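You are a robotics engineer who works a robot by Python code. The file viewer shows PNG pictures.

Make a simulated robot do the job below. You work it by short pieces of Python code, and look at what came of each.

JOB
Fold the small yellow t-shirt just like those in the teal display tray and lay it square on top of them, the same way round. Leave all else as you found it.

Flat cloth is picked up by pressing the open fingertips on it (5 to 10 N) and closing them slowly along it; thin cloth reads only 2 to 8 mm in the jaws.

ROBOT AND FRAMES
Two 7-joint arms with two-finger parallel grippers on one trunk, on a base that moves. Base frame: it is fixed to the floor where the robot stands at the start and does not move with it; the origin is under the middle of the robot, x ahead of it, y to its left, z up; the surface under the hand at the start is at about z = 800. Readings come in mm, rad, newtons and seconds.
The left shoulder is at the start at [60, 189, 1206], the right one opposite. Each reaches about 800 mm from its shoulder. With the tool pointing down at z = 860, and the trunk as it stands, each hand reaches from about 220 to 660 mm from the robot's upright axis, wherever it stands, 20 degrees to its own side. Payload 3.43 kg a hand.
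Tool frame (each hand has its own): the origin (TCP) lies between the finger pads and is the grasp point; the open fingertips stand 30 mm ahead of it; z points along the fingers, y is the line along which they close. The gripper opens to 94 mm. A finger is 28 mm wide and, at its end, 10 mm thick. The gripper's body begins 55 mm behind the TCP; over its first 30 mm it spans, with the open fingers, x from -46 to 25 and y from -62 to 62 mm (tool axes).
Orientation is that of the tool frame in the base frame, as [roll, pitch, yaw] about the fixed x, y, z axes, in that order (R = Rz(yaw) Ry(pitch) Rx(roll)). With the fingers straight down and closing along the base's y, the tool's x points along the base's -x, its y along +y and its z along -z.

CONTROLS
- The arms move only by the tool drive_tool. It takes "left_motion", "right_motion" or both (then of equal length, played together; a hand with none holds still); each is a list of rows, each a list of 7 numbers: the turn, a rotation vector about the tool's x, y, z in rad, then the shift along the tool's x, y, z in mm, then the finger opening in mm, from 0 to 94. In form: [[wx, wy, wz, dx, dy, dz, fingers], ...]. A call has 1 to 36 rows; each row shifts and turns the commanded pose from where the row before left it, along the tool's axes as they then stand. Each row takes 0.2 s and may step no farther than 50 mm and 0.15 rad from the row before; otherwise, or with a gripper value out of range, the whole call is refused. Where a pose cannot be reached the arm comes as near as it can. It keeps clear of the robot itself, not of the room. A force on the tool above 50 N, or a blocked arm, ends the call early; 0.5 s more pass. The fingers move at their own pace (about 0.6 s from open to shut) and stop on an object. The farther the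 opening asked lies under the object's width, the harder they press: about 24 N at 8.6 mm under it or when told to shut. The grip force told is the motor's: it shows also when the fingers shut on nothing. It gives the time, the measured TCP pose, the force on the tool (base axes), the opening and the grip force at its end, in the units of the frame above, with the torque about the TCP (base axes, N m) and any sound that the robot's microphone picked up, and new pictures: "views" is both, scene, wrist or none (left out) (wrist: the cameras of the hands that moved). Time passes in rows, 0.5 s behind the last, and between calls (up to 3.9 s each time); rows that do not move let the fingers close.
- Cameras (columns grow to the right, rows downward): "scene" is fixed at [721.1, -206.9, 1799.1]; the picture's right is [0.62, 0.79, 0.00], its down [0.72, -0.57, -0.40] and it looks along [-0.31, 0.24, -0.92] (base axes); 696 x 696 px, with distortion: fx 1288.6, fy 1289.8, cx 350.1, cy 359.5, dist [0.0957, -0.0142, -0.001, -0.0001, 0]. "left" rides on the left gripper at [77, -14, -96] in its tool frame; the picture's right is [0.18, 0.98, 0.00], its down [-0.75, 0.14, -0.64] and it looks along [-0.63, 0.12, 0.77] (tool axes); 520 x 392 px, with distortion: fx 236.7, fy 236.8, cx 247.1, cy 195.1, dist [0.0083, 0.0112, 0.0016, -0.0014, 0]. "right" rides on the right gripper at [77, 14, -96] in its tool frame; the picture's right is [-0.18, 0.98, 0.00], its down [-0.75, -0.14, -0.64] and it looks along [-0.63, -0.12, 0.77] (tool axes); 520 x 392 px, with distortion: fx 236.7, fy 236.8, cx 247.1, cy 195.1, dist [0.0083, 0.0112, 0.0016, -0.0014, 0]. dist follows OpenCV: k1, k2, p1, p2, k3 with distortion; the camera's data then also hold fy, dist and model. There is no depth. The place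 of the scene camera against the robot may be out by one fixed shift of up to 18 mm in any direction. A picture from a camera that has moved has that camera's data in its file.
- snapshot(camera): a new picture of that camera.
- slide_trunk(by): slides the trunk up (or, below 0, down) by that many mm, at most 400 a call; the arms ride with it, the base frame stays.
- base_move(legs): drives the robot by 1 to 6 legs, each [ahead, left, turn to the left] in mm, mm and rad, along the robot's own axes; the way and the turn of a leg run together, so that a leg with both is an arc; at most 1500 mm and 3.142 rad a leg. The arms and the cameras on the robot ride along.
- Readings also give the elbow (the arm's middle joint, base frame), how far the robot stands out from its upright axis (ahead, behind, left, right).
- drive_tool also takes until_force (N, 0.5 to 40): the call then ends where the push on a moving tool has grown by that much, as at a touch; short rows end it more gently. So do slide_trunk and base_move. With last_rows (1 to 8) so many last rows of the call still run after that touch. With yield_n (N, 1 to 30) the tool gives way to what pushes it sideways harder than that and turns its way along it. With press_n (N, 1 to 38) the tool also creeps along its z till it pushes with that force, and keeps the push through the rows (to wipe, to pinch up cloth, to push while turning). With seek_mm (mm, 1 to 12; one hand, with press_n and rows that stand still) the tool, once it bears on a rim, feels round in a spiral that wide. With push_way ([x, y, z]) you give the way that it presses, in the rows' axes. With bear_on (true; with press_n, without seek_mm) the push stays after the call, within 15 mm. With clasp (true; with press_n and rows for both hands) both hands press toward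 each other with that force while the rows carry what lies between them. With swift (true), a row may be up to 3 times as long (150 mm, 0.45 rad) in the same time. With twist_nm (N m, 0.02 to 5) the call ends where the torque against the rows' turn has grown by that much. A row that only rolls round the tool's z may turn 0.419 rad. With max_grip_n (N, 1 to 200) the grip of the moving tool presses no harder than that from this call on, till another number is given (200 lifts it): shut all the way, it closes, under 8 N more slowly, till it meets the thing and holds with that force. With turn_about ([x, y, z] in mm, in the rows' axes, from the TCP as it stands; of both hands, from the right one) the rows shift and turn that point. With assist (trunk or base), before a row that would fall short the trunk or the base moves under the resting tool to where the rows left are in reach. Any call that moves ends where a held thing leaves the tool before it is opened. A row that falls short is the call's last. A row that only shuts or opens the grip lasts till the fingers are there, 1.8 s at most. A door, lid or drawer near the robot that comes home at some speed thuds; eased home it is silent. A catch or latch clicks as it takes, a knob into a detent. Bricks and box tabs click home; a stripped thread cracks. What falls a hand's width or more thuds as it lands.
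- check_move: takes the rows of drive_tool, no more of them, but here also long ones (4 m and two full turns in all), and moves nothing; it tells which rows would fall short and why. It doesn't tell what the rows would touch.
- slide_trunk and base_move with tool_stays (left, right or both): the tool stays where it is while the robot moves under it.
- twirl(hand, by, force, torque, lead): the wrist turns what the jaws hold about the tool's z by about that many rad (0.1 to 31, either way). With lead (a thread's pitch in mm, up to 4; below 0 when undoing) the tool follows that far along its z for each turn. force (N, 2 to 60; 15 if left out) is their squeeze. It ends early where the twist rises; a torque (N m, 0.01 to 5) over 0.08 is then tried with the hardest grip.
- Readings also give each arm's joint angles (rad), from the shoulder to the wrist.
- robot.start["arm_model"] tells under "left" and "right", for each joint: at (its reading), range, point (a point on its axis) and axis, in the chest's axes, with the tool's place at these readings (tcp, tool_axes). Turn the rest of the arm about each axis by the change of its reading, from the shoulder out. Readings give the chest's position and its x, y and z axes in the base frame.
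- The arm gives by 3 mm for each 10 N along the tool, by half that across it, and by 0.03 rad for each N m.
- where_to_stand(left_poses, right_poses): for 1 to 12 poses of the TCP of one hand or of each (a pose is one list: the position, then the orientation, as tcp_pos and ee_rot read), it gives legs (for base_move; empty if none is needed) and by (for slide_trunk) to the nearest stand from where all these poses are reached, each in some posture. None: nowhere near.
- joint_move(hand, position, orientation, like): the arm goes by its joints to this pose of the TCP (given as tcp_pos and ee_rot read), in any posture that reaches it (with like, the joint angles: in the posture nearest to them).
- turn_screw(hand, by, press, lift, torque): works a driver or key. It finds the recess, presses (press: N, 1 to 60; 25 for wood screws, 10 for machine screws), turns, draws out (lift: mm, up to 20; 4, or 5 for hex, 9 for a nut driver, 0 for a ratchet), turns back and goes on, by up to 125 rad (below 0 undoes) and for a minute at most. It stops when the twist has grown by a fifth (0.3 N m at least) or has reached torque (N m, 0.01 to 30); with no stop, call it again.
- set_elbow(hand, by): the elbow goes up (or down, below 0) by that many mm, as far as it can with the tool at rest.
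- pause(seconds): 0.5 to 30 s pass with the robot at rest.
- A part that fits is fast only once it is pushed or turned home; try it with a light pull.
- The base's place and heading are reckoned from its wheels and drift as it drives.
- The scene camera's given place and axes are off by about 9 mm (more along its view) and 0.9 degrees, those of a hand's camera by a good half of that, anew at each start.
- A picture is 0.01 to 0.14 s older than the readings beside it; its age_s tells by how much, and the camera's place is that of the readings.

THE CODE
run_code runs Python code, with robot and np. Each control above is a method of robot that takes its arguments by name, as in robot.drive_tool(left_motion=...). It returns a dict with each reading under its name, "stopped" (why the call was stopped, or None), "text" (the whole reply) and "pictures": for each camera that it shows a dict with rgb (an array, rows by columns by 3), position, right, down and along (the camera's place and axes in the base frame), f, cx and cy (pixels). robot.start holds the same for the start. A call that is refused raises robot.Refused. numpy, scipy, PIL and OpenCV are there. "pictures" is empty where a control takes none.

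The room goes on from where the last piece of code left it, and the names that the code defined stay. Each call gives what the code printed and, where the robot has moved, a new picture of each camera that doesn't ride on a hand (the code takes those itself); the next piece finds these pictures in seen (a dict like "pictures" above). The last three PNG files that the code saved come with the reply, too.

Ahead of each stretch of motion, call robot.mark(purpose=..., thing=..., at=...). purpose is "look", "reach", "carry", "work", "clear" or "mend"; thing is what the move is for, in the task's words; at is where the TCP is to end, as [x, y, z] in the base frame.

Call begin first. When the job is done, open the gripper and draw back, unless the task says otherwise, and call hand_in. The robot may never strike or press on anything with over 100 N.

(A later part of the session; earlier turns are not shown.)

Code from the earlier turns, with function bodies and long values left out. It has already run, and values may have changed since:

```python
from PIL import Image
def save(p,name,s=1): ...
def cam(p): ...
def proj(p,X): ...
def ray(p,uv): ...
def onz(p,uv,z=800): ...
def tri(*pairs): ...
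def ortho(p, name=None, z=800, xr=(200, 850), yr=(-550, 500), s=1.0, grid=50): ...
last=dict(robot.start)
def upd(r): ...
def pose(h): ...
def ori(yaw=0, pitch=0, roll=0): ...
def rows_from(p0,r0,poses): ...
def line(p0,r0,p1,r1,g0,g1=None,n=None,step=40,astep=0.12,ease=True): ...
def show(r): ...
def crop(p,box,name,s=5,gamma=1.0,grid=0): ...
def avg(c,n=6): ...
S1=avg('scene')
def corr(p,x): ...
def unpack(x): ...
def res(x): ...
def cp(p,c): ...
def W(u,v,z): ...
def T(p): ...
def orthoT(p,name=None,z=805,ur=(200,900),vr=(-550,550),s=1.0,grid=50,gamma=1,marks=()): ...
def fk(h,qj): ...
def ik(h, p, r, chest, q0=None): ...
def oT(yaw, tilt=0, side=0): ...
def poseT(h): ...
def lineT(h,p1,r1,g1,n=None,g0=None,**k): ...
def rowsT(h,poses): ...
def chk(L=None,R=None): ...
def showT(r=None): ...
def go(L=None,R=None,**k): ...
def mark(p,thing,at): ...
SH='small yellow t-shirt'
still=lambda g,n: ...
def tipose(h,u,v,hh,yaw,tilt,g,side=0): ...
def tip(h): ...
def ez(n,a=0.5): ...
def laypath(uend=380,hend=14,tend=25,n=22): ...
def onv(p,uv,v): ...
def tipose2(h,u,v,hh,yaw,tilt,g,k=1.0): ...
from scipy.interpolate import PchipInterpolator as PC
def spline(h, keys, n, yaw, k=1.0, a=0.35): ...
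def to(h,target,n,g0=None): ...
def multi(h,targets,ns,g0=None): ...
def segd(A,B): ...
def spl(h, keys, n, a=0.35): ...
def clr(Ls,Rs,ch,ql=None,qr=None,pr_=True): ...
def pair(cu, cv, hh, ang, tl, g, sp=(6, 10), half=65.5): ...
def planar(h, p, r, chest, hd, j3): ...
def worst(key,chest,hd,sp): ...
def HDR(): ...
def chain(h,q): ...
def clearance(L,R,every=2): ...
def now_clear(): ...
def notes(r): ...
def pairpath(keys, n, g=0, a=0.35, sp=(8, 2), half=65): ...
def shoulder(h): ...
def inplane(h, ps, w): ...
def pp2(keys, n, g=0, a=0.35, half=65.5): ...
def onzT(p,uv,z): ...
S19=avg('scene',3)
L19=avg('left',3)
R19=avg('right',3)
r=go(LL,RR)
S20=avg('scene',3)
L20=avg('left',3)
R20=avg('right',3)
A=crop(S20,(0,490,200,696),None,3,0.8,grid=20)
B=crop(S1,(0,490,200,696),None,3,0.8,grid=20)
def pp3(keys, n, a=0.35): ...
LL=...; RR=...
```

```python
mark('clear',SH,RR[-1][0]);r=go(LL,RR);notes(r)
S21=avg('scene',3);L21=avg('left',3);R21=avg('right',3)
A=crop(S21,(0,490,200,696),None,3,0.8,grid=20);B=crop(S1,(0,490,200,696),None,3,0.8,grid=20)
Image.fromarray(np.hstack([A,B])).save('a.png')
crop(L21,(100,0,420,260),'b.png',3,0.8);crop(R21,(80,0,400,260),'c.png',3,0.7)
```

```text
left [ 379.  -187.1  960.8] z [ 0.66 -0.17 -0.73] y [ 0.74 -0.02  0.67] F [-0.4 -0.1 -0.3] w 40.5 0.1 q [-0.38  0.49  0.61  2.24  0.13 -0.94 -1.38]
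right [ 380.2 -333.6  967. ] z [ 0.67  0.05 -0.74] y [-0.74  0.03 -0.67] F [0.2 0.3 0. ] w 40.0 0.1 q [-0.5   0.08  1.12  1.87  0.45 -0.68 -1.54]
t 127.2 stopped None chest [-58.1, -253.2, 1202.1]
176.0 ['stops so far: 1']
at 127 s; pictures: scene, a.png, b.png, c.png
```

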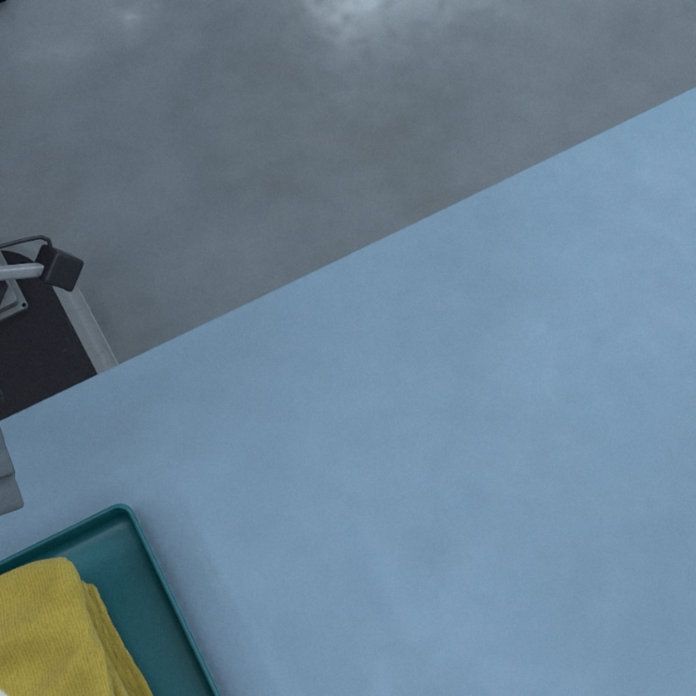

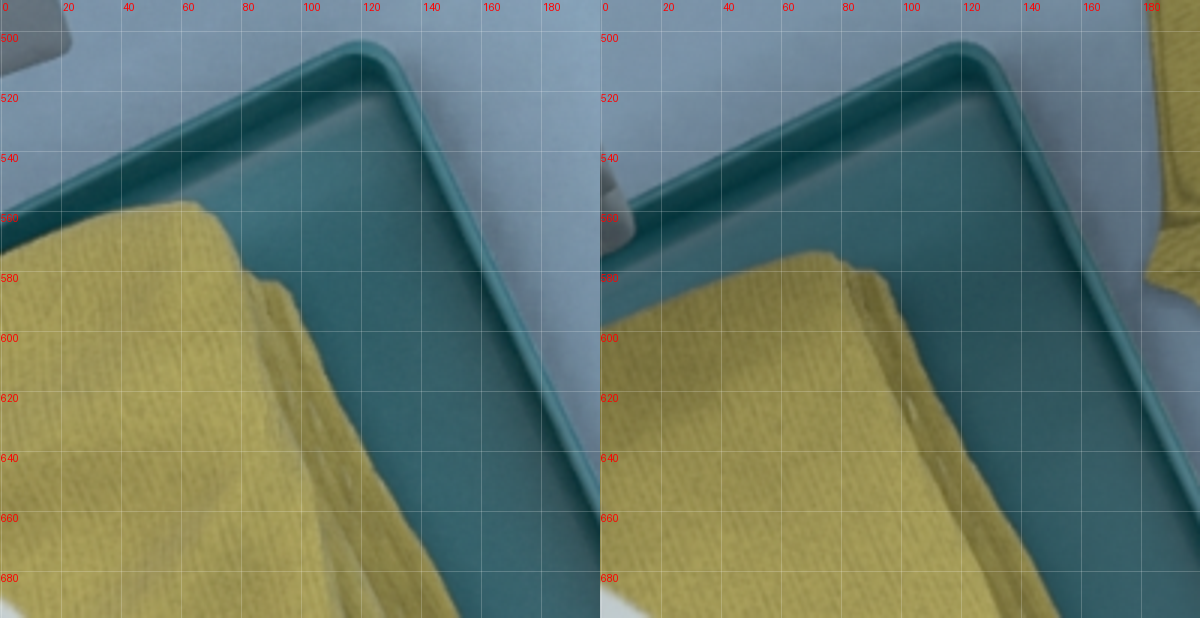

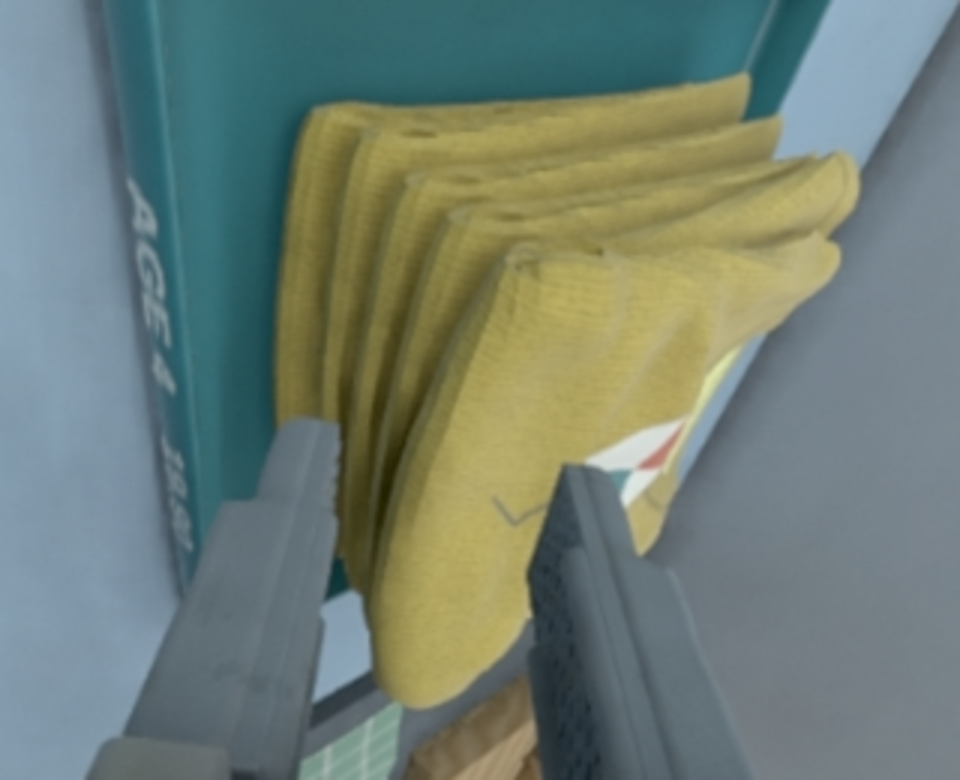

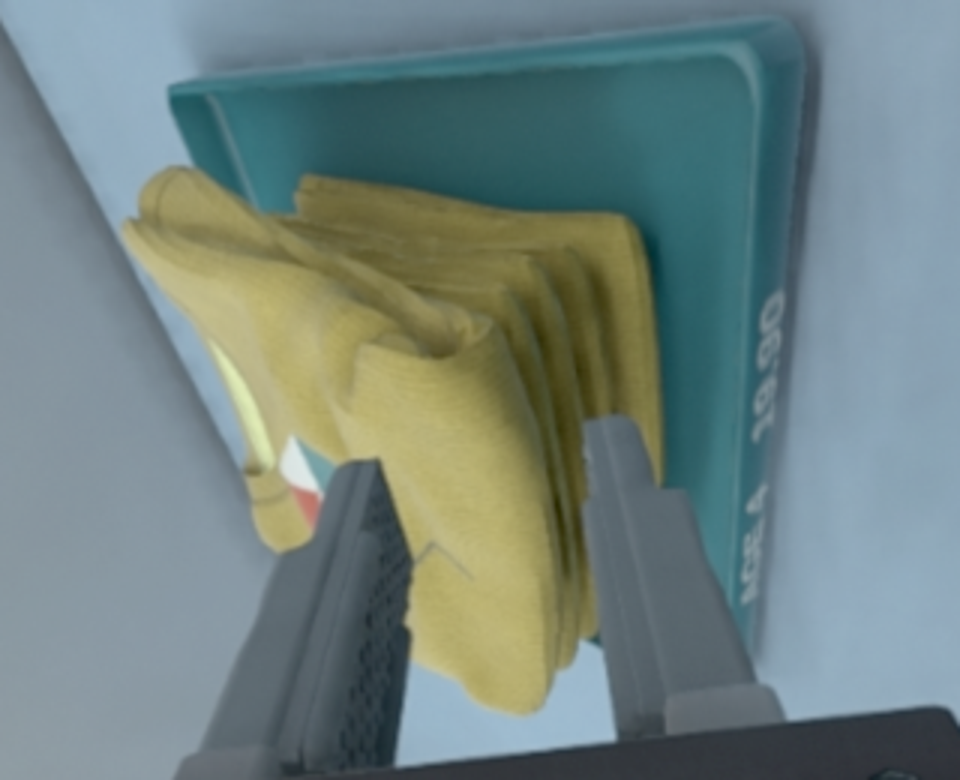

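```python
LL,RR=pp3([(0,400,-262,140,-92,42,8,4,70,40),(1,440,-264,215,-91,28,6,4,105,70),(2,535,-266,275,-90,6,2,2,140,94)],12)
w=np.interp(np.arange(12),[0,2,11],[0.3,1,1])
LL=inplane('left',LL,w);RR=inplane('right',RR,w)
t=chk(LL,RR);clearance(LL,RR,3)
if 'every row' in t:
    mark('clear',SH,RR[-1][0]);r=go(LL,RR);notes(r)
    S22=avg('scene',3);L22=avg('left',4);R22=avg('right',4)
    crop(L22,(120,40,380,280),'a.png',4,0.9,grid=20);crop(R22,(120,40,380,280),'b.png',4,0.8,grid=20)
    A=orthoT(cp(L22,'left'),None,z=900,ur=(400,720),vr=(-400,-140),s=2.2,grid=20);B=orthoT(cp(R22,'right'),None,z=905,ur=(400,720),vr=(-400,-140),s=2.2,grid=20)
    Image.fromarray(np.hstack([A,B])).save('c.png')
```

```text
left_motion 12 max step 22.9 0.071
right_motion 12 max step 23.6 0.07
every row is in reach
[ 393. -173.  997.] 0 0 [-0.27  0.37  0.48  2.28 -0.   -0.64 -1.37] [-0.28 -0.01  0.98  1.94  0.   -0.4  -1.34] 224.0
[ 424. -156. 1040.] 0 0 [-0.21  0.31  0.31  2.19 -0.   -0.16 -1.39] [-0.21 -0.    0.8   1.85 -0.02  0.01 -1.36] 243.0
[ 475. -139. 1078.] 0 0 [-0.15  0.42  0.14  1.9   0.    0.38 -1.43] [-0.14  0.19  0.59  1.57 -0.    0.49 -1.44] 263.0
[ 528. -126. 1103.] 0 0 [-0.1   0.66  0.    1.51  0.    0.86 -1.46] [-0.1   0.53  0.31  1.25 -0.    0.94 -1.49] 284.0
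left [ 531.  -125.7 1102.6] z [ 0.1  -0.01 -0.99] y [ 0.99 -0.    0.1 ] F [-0.2  0.2  0. ] w 94.1 0.0 q [-0.1   0.65  0.03  1.5  -0.    0.86 -1.46]
right [ 535.6 -406.4 1108.9] z [ 0.11  0.01 -0.99] y [-0.99 -0.   -0.11] F [0.1 0.6 0.1] w 94.1 0.0 q [-0.1   0.48  0.41  1.2   0.    0.94 -1.49]
t 130.7 stopped None chest [-56.4, -253.5, 1206.0]
283.0 ['stops so far: 1']
at 131 s; pictures: scene, a.png, b.png, c.png
```

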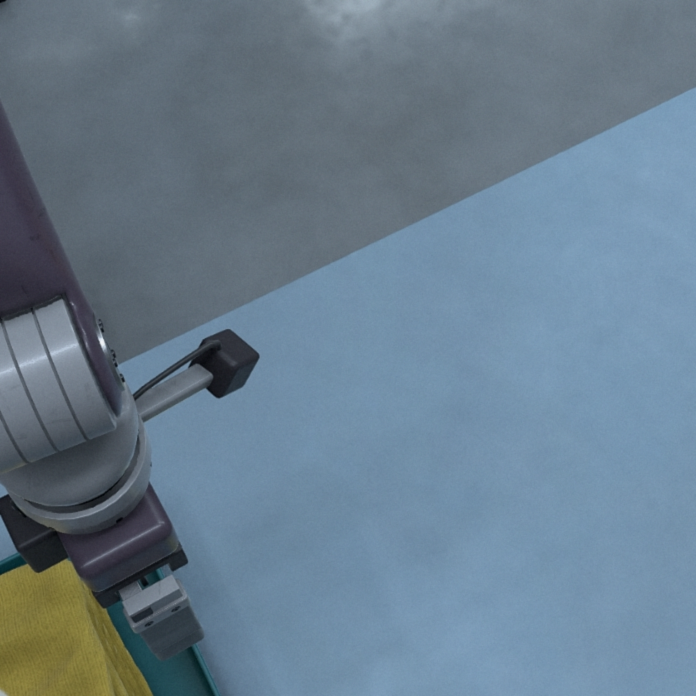

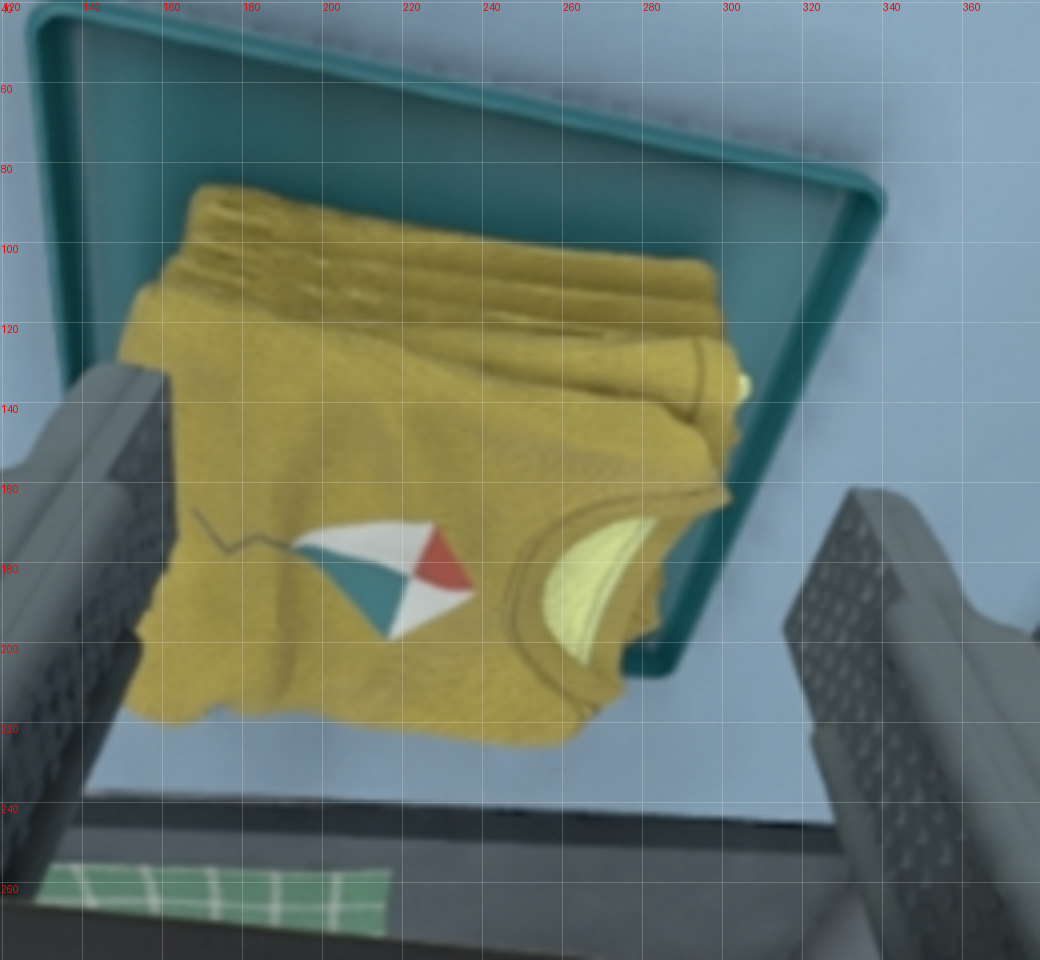

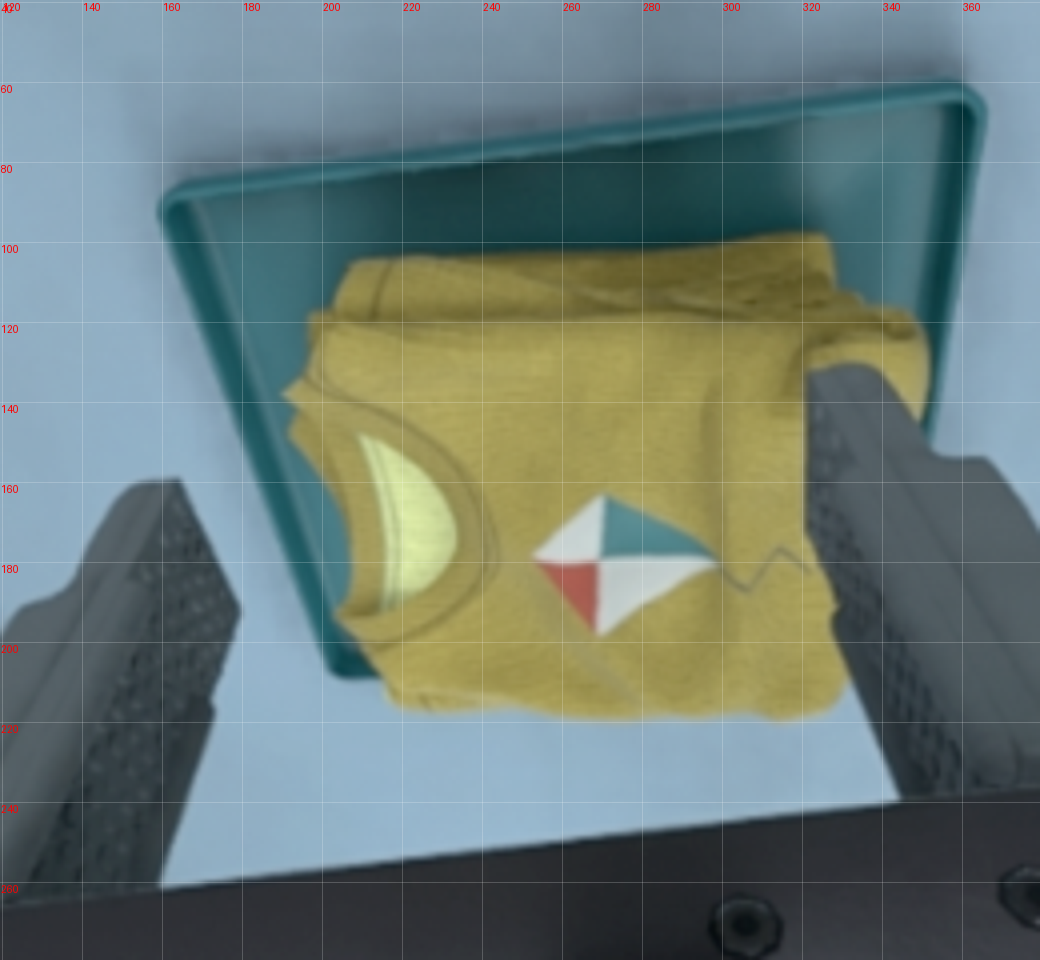

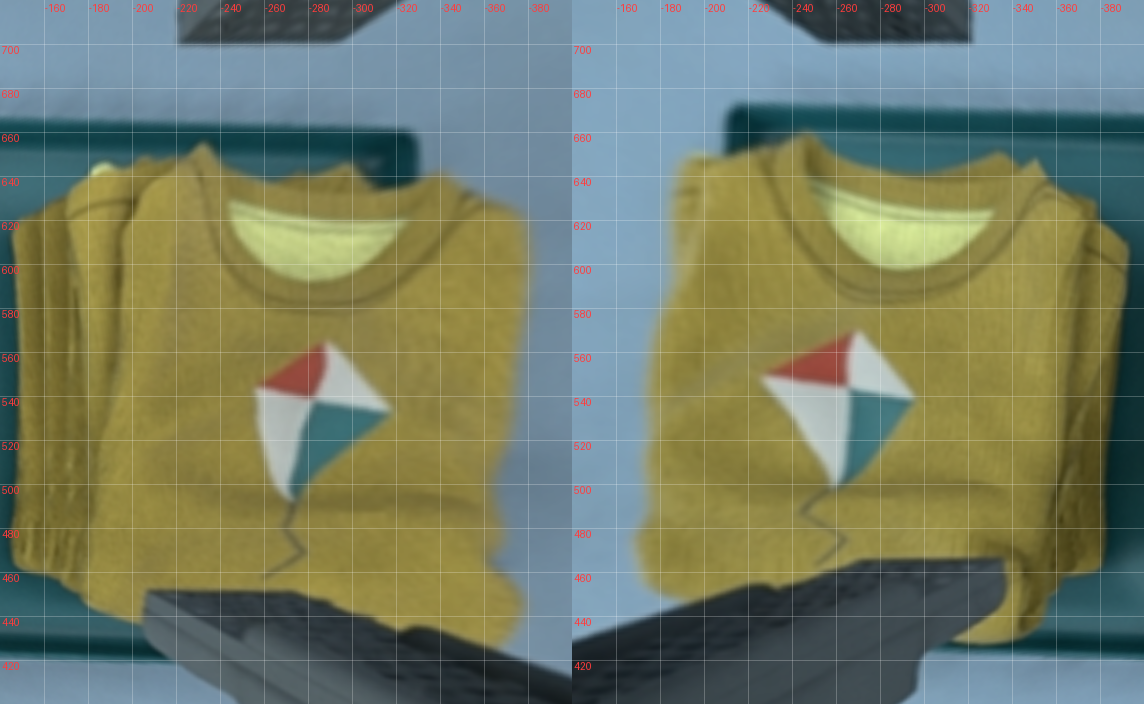

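```python
l=cp(L22,'left');rr=cp(R22,'right')
F={'kite c':((222.8,183.5),(269.5,179.5)),'kite top':((238.8,187.5),(252.5,178.8)),'kite bot':((192,175.8),(299,180.8)),'kite L':((228.5,170),(269,198.8)),'kite R':((216.8,199.5),(270.5,162.8)),
'collar L':((302.5,163.8),(203,193)),'collar R':((276.3,212),(189.8,138)),'tail':((167.8,166.5),(322,182.8)),'display collar R':((284.5,196.3),(191.5,148.3)),'shoulder R':((263,223.5),(197,118.3)),'hem L':((302,125),(217.5,215.3)),'neck L':((283,168.5),(215,192.5)),'neck R':((265.5,205.5),(208.5,147.3))}
for n,(a,b) in F.items():
    X,e=tri((l,a),(rr,b));print(n,T(X).round(1),np.round(e[0],1))
l2=cp(L21,'left');r2=cp(R21,'right');s2=cp(S21,'scene')
print('near L corner',[ (T(X).round(),np.round(e,1)) for X,e in[tri((l2,(100+512/3,262/3)),(r2,(80+535/3,708/3))),tri((l2,(100+512/3,262/3)),(l,(154,113)))]])
print('near R corner',[ (T(X).round(),np.round(e,1)) for X,e in[tri((l2,(100+400/3,700/3)),(r2,(80+480/3,335/3))),tri((rr,(349,121)),(r2,(80+490/3,322/3)))]])
print('hem R',[ (T(X).round(),np.round(e,1)) for X,e in[tri((rr,(207,105)),(r2,(80+170/3,168/3)))]])
print('scene',onzT(s2,(66,558),897),onzT(s2,(0,574),897))
```

```text
kite c [ 540.2 -271.7  913.1] 2.4
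kite top [ 565.6 -276.5  914. ] 2.7
kite bot [ 495.4 -263.1  911.4] 3.1
kite L [ 544.4 -239.9  921.5] 2.5
kite R [ 534.7 -303.1  915.5] 2.8
collar L [ 663.8 -238.   890.3] 3.3
collar R [ 649.6 -346.3  893.6] 3.5
tail [ 461.4 -252.8  907.9] 2.6
display collar R [ 661.3 -320.7  876.8] 3.1
shoulder R [ 629.  -375.1  897.4] 2.3
hem L [ 648.2 -177.9  886. ] 8.6
neck L [ 634.3 -245.   899.4] 6.3
neck R [ 624.6 -329.   896. ] 3.9
near L corner [(array([ 455., -175.,  900.]), array([4.5, 4.5])), (array([ 446., -175.,  903.]), array([4.1, 4.1]))]
near R corner [(array([ 432., -349.,  909.]), array([0.5, 0.5])), (array([ 433., -349.,  904.]), array([1.6, 1.6]))]
hem R [(array([ 618., -383.,  880.]), array([1.8, 1.8]))]
scene [ 448. -171.  897.] [ 436. -217.  897.]
at 131 s; pictures: none, as the robot has not moved
```

```python
print(tip('right'))
R=spl('right',[(0,535.8,-406,274.5,90,6,0.5,94),(1,552,-418,150,87,2,0,94),(1.7,556,-416,74,85.6,0,0,94),(2.0,556,-410,69,85.6,0,0,94)],11)
t=chk(None,R)
if 'every row' in t:
    mark('work',SH,R[-1][0]);r=go(None,R,views='wrist');notes(r)
    R23=r['pictures']['right'];L23=robot.snapshot(camera='left')['pictures']['left']
    save(R23,'a.png',2);crop(L23,(120,40,380,280),'b.png',4,0.9,grid=20)
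```

```text
[ 535.80662548 -406.00151608  274.37241631]
right_motion 11 max step 28.3 0.018
every row is in reach
left [ 530.8 -126.1 1102.8] z [ 0.1  -0.01 -0.99] y [ 0.99 -0.    0.1 ] F [-0.1  0.1  0.1] w 94.1 0.0 q [-0.1   0.65  0.03  1.5  -0.01  0.85 -1.46]
right [ 558.6 -409.7  904.6] z [ 0. -0. -1.] y [-1.    0.08 -0.  ] F [0.2 0.3 0. ] w 94.1 0.0 q [-0.09  1.03  0.42  0.9  -0.01  0.8  -1.41]
t 134.0 stopped None chest [-56.0, -253.5, 1206.0]
296.0 ['stops so far: 1']
at 134 s; pictures: scene, a.png, b.png
```

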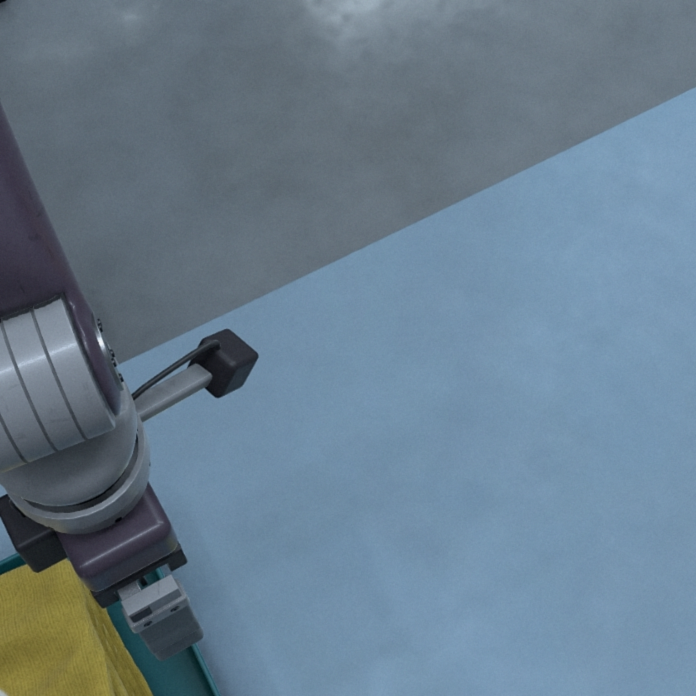

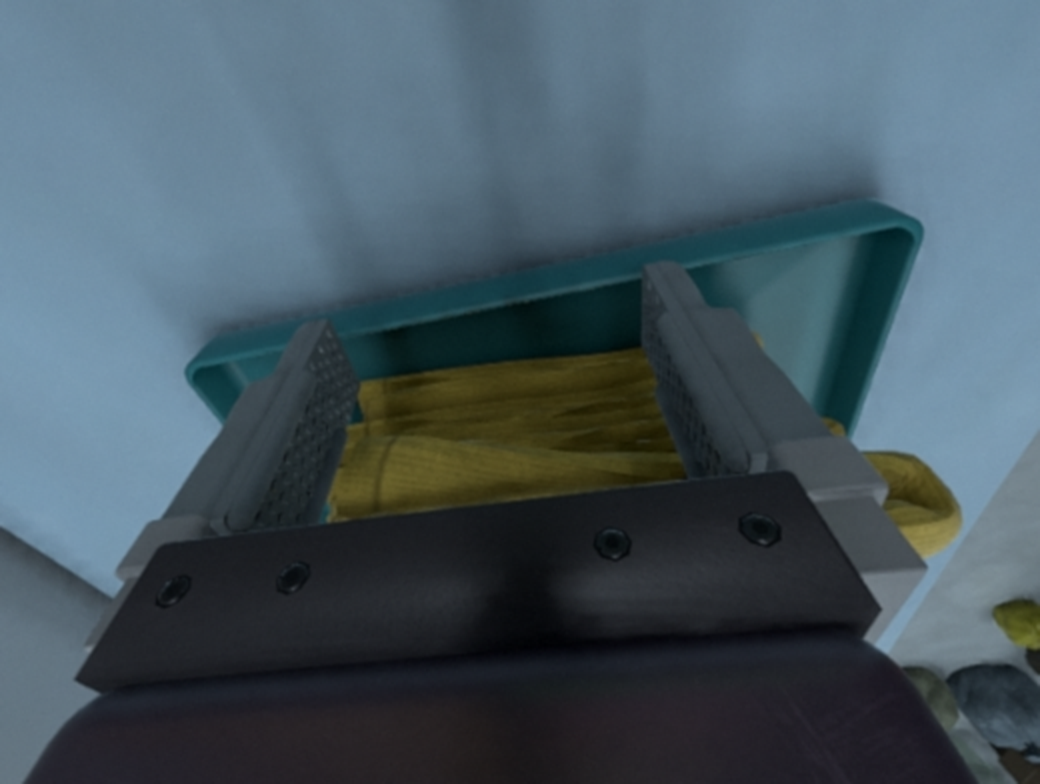

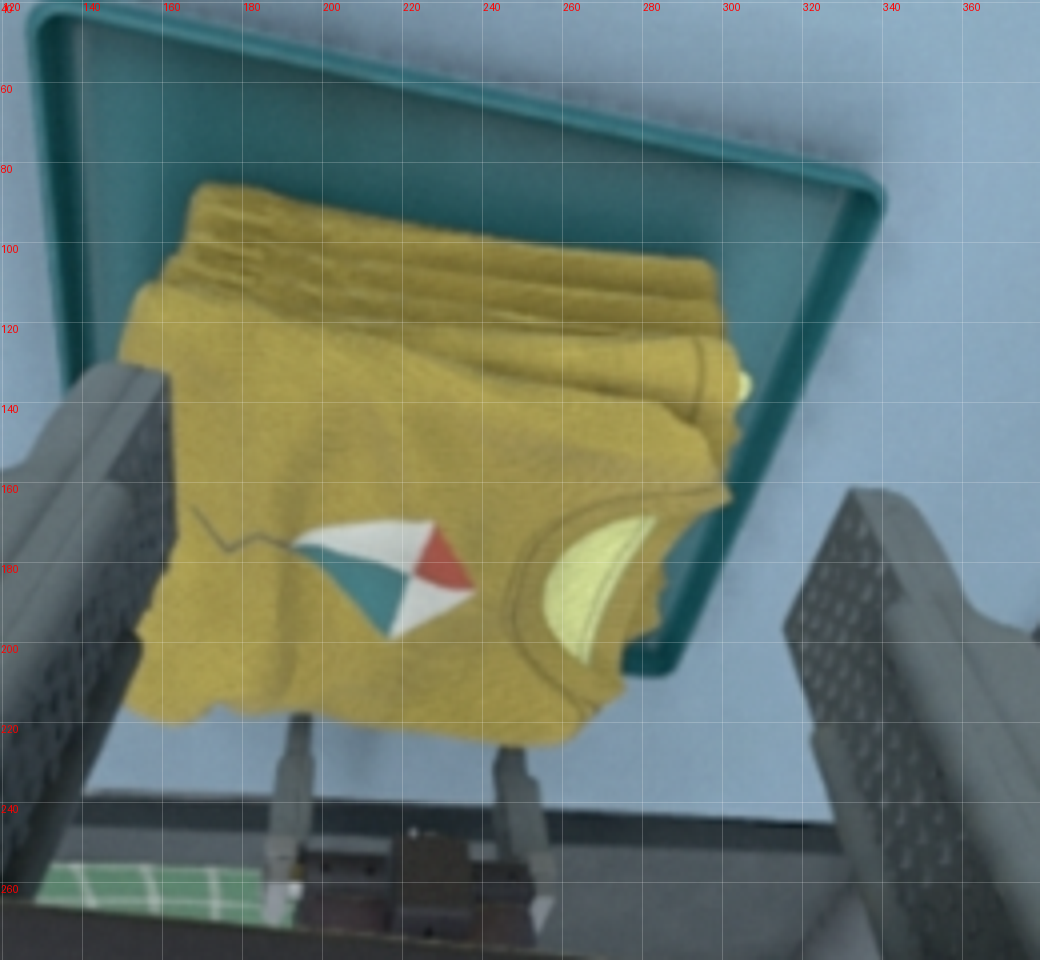

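```python
R=spl('right',[(0,555.6,-409.7,69.8,85.6,0,0,94),(1,549,-396,70,85.6,0,0,94),(3,551,-374,70,85.6,0,0,94)],9,a=0.2)
mark('work',SH,R[-1][0]);r=go(None,R,views='wrist');notes(r)
R24=r['pictures']['right'];L24=avg('left',3);S24=avg('scene',2)
save(R24,'a.png',2);crop(L24,(120,40,380,280),'b.png',4,0.9,grid=20)
```

```text
left [ 530.9 -126.1 1102.7] z [ 0.1  -0.01 -0.99] y [ 0.99 -0.    0.1 ] F [-0.   0.1  0.2] w 94.1 0.1 q [-0.1   0.65  0.03  1.5  -0.01  0.85 -1.46]
right [ 553.7 -374.4  905. ] z [ 0.   -0.01 -1.  ] y [-1.    0.08 -0.  ] F [ 0.1 -0.4  0. ] w 94.1 0.0 q [-0.16  1.02  0.42  0.91 -0.01  0.79 -1.34]
t 136.2 stopped None chest [-56.0, -253.5, 1206.0]
266.0 ['stops so far: 1']
at 136 s; pictures: scene, a.png, b.png
```

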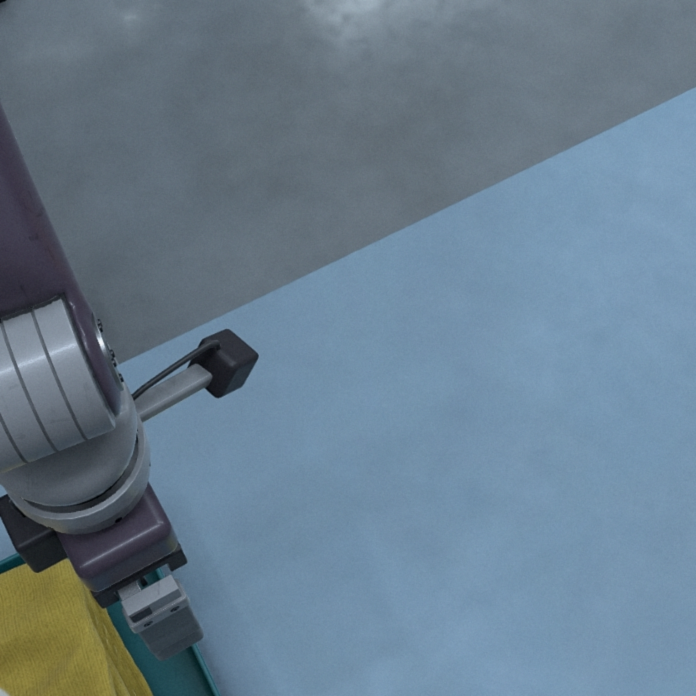

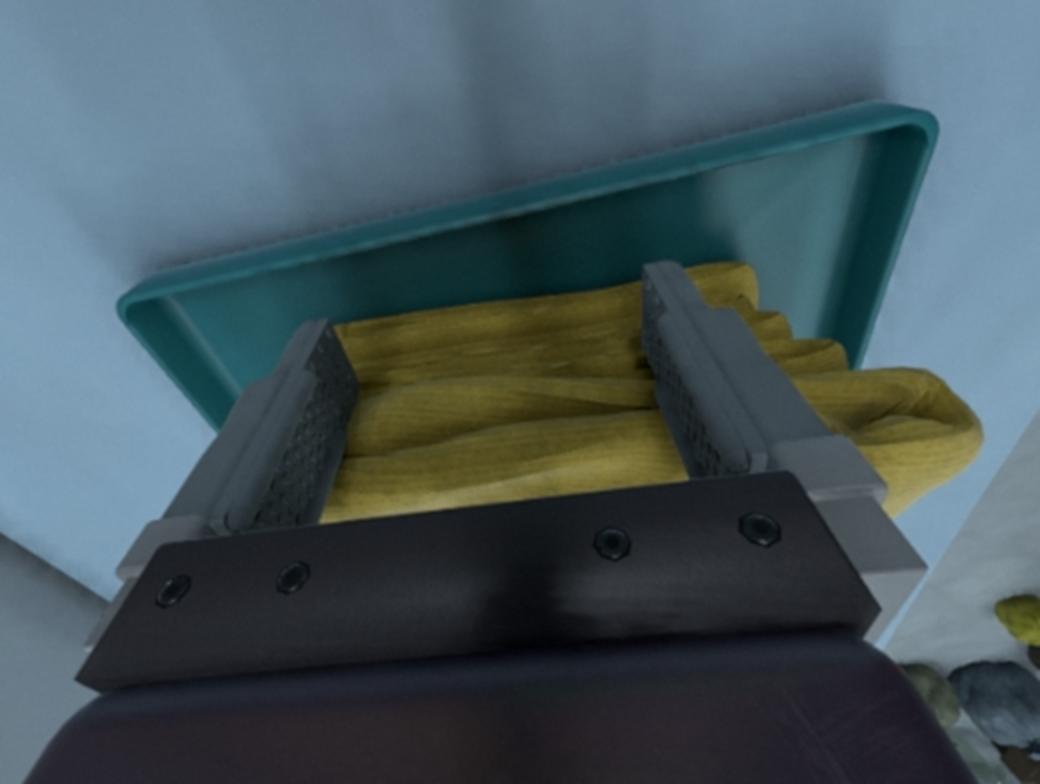

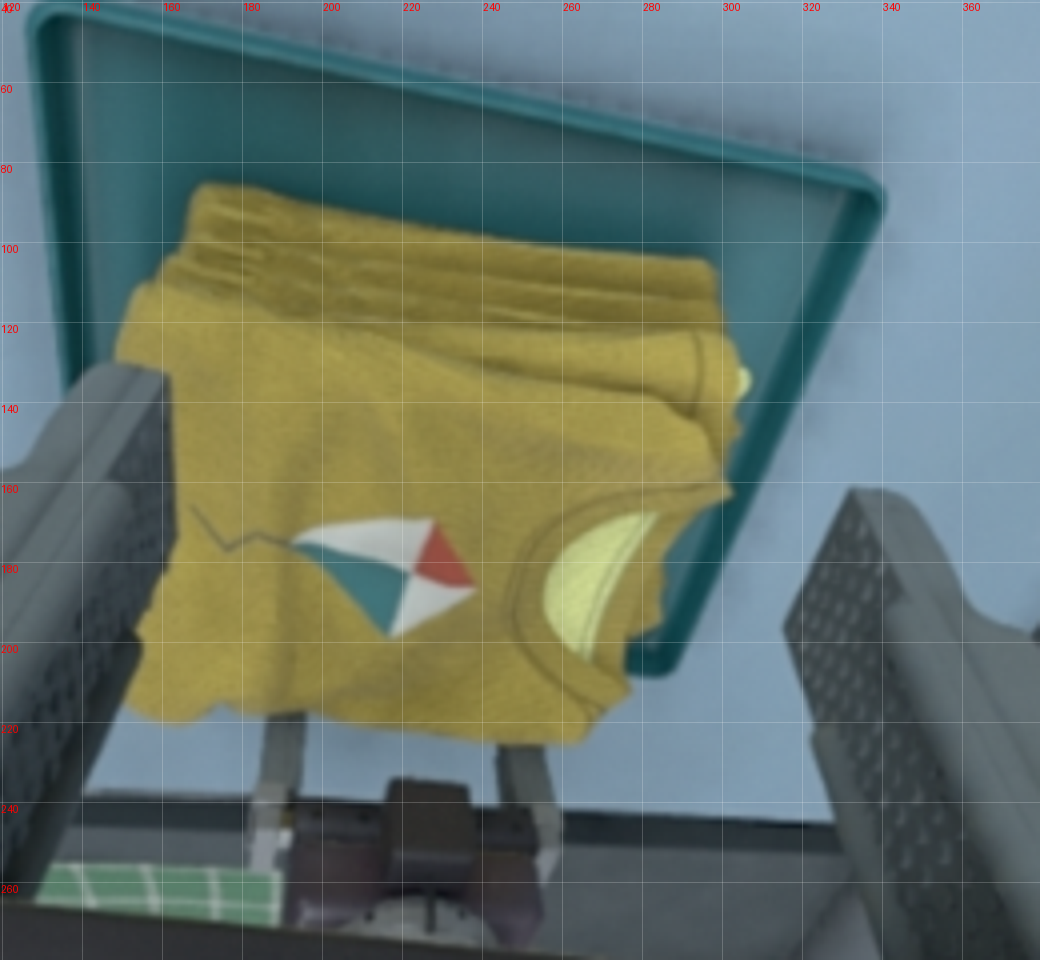

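```python
R=spl('right',[(0,550.7,-374.5,70.3,85.6,0,0,94),(1,550.7,-375,82,85.6,0,0,94),(3,552,-365,83,93.5,0,0,94)],8,a=0.2)
mark('work',SH,R[-1][0]);r=go(None,R,views='wrist');notes(r)
R25=r['pictures']['right'];L25=avg('left',3)
save(R25,'a.png',2);crop(L25,(120,40,380,280),'b.png',4,0.9,grid=20)
```

```text
left [ 531.  -126.  1102.7] z [ 0.1  -0.01 -0.99] y [ 0.99 -0.    0.1 ] F [-0.1  0.1  0.1] w 94.1 0.0 q [-0.1   0.65  0.03  1.5  -0.01  0.85 -1.46]
right [ 554.7 -365.5  916.8] z [-0.    0.01 -1.  ] y [-1.   -0.07  0.  ] F [0.4 0.1 0.2] w 94.1 0.5 q [-0.17  1.    0.41  0.91  0.02  0.82 -1.49]
t 138.4 stopped None chest [-55.9, -253.4, 1206.0]
260.0 ['stops so far: 1']
at 139 s; pictures: scene, a.png, b.png
```

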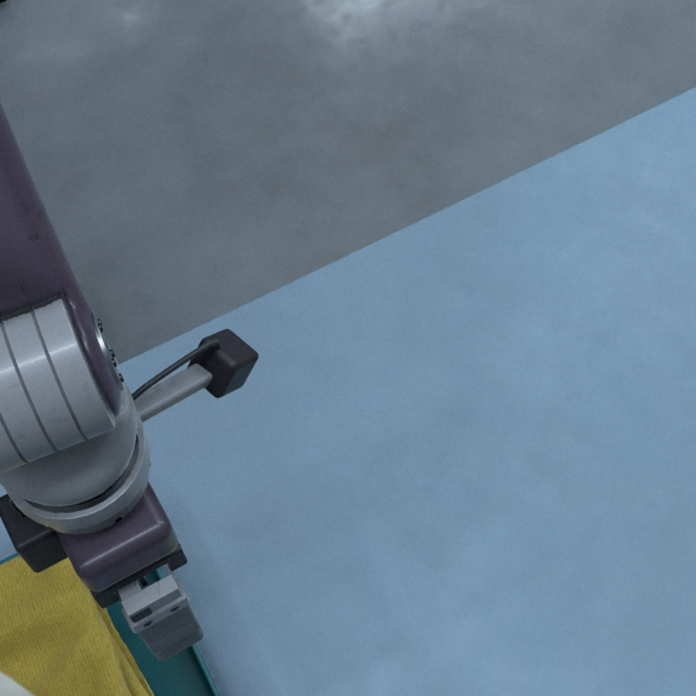

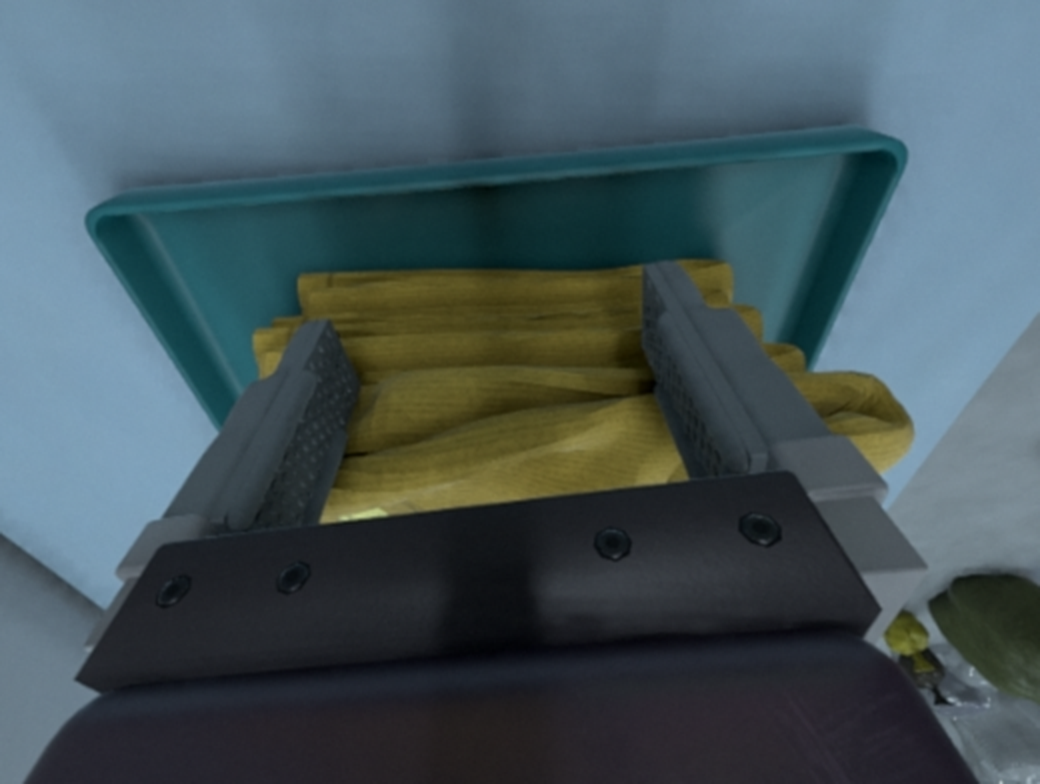

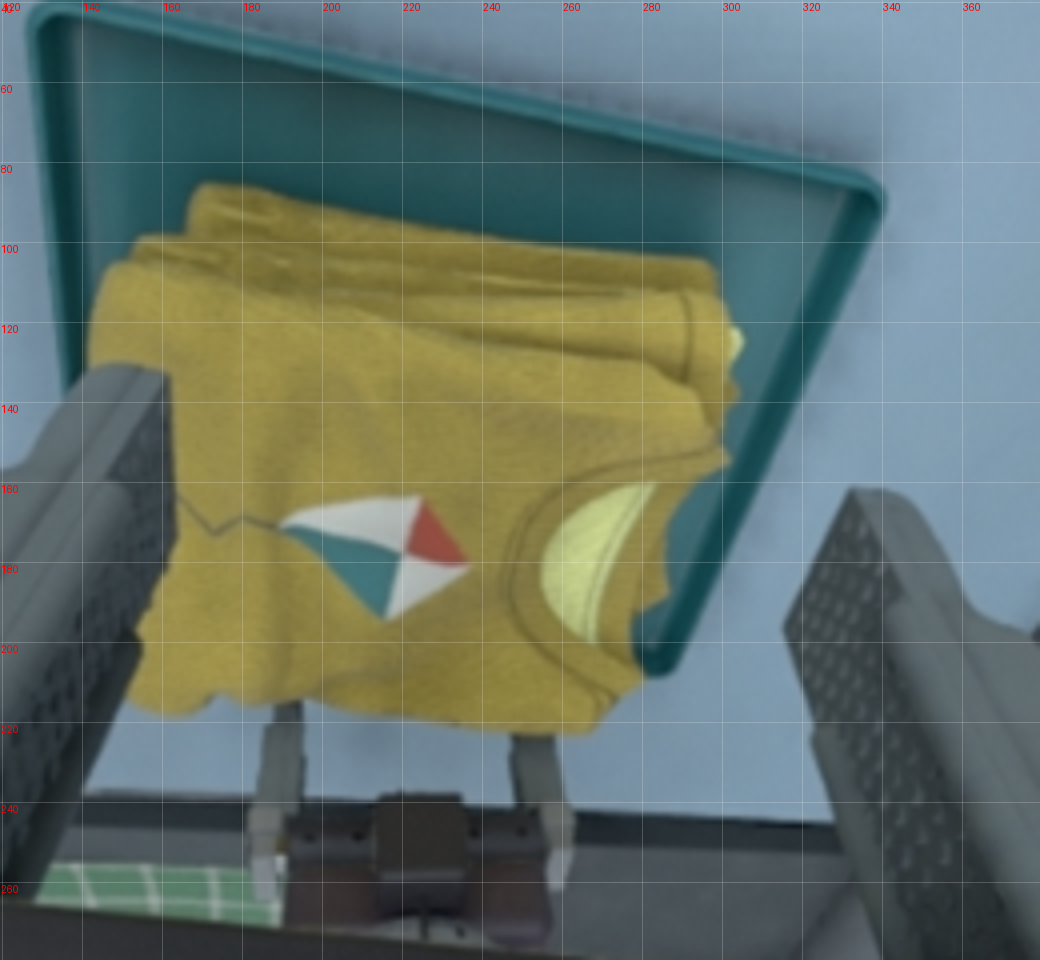

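```python
import inspect
print(tip('left'),tip('right'))
print(poseT('right'))
print(last['text'][:1500])
```

```text
[ 537.60782016 -126.21282404  274.26467579] [ 551.59584623 -365.13383086   82.10200858]
(array([ 554.72534868, -365.45591736,  916.8       ]), Rotation.from_matrix(array([[ 0.06654935, -0.9977738 , -0.00431675],
                            [-0.9977225 , -0.06659238,  0.01073622],
                            [-0.01099978,  0.00359243, -0.99993305]])))
time_s: 138.4
left_tcp_pos: [502.9, -211.9, 1102.7]
left_ee_rot: [3.037, 0.007, 1.401]
left_contact_force: [-0.1, 0.1, 0.1]
left_ft_torque: [-0.03, 0.0, 0.0]
left_grip_width: 94.1
left_finger_force: 0.0
left_joint angles: [-0.103, 0.646, 0.033, 1.504, -0.007, 0.853, -1.456]
left_elbow: [246.9, -139.0, 1434.9]
right_tcp_pos: [486.8, -452.0, 916.8]
right_ee_rot: [3.138, 0.011, -1.67]
right_contact_force: [0.4, 0.0, 0.2]
right_ft_torque: [-0.08, 0.03, -0.03]
right_grip_width: 94.1
right_finger_force: 0.5
right_joint angles: [-0.169, 1.005, 0.407, 0.908, 0.016, 0.82, -1.491]
right_elbow: [263.1, -452.0, 1283.0]
right joints allow a turn about the tool's z of: [4.363, -1.396]
trunk travel left (down, up): [-778.0, 212.0]
robot x, y, heading: [-58.4, -252.6, -0.178]
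stands out: [630.0, 260.0, 260.0, 260.0]
chest position: [-55.9, -253.4, 1206.0]
chest axes: [[0.984, -0.178, -0.0026], [0.178, 0.984, -0.0002], [0.0026, -0.0003, 1.0]]
stops so far: 1
at 139 s; pictures: none, as the robot has not moved
```

```python
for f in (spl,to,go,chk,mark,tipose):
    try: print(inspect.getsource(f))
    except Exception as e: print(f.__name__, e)
R=spl('right',[(0,552,-365.3,82,93.5,0,0,94),(0.25,549,-390,92,93,1,0,94),(0.55,543,-404,165,91.5,3,0,94),(1,536,-406,275,90,6,0,94)],9)
print(type(R)); 
try:
    print(np.round(R,2))
except Exception as e:
    print(R[:2])
```

```text
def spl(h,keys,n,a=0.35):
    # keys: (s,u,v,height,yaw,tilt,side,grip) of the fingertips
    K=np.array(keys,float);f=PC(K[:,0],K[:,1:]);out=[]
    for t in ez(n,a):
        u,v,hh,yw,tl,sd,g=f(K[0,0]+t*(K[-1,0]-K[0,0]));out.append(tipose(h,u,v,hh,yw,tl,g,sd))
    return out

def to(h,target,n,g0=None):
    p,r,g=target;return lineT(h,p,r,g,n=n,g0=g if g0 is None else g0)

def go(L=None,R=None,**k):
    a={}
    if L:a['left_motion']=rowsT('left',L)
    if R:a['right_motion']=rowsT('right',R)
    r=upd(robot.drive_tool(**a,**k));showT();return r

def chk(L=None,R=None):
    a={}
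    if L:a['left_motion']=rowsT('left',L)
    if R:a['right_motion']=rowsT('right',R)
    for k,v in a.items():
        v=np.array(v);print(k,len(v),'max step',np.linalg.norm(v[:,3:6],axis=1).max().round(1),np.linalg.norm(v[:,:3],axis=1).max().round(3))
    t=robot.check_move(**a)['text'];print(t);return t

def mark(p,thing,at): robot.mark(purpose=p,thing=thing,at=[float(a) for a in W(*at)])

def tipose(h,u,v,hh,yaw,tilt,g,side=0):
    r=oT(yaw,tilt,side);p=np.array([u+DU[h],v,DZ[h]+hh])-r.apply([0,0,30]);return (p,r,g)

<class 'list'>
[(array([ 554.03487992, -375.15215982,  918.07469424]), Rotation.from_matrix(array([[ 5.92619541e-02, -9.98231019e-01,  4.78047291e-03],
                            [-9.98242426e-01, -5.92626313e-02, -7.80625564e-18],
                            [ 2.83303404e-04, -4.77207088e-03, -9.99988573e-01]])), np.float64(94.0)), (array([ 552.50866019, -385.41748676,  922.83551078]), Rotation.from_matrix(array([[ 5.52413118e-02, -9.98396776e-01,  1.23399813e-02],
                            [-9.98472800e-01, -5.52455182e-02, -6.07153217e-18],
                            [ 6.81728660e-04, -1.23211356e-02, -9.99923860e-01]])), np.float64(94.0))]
at 139 s; pictures: none, as the robot has not moved
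```

```python
t=chk(None,R); print(clearance(None,R) if False else '')
mark('clear','yellow t-shirt',(536,-406,1110))
r=go(None,R); notes(r)
L26=cp(avg('left',6),'left'); R26=cp(avg('right',6),'right'); S26=cp(avg('scene',6),'scene')
crop(L26,(120,40,380,280),'L26.png',s=4)
crop(R26,(120,40,400,300),'R26.png',s=4)
from PIL import Image
Image.fromarray(S26['rgb'].astype(np.uint8)).resize((1044,1044)).save('S26.png')
```

```text
right_motion 9 max step 36.8 0.02
every row is in reach

left [ 530.7 -126.1 1102.8] z [ 0.1  -0.01 -0.99] y [ 0.99 -0.    0.1 ] F [-0.1 -0.   0.2] w 94.1 0.1 q [-0.1   0.65  0.03  1.5  -0.    0.85 -1.46]
right [ 534.8 -405.2 1110.6] z [ 0.11 -0.   -0.99] y [-0.99 -0.   -0.11] F [ 0.4  0.5 -0.1] w 94.1 0.1 q [-0.11  0.49  0.4   1.2  -0.01  0.94 -1.47]
t 140.8 stopped None chest [-56.6, -253.5, 1206.0]
280.0 ['stops so far: 1']
at 141 s; pictures: scene, L26.png, R26.png, S26.png
```

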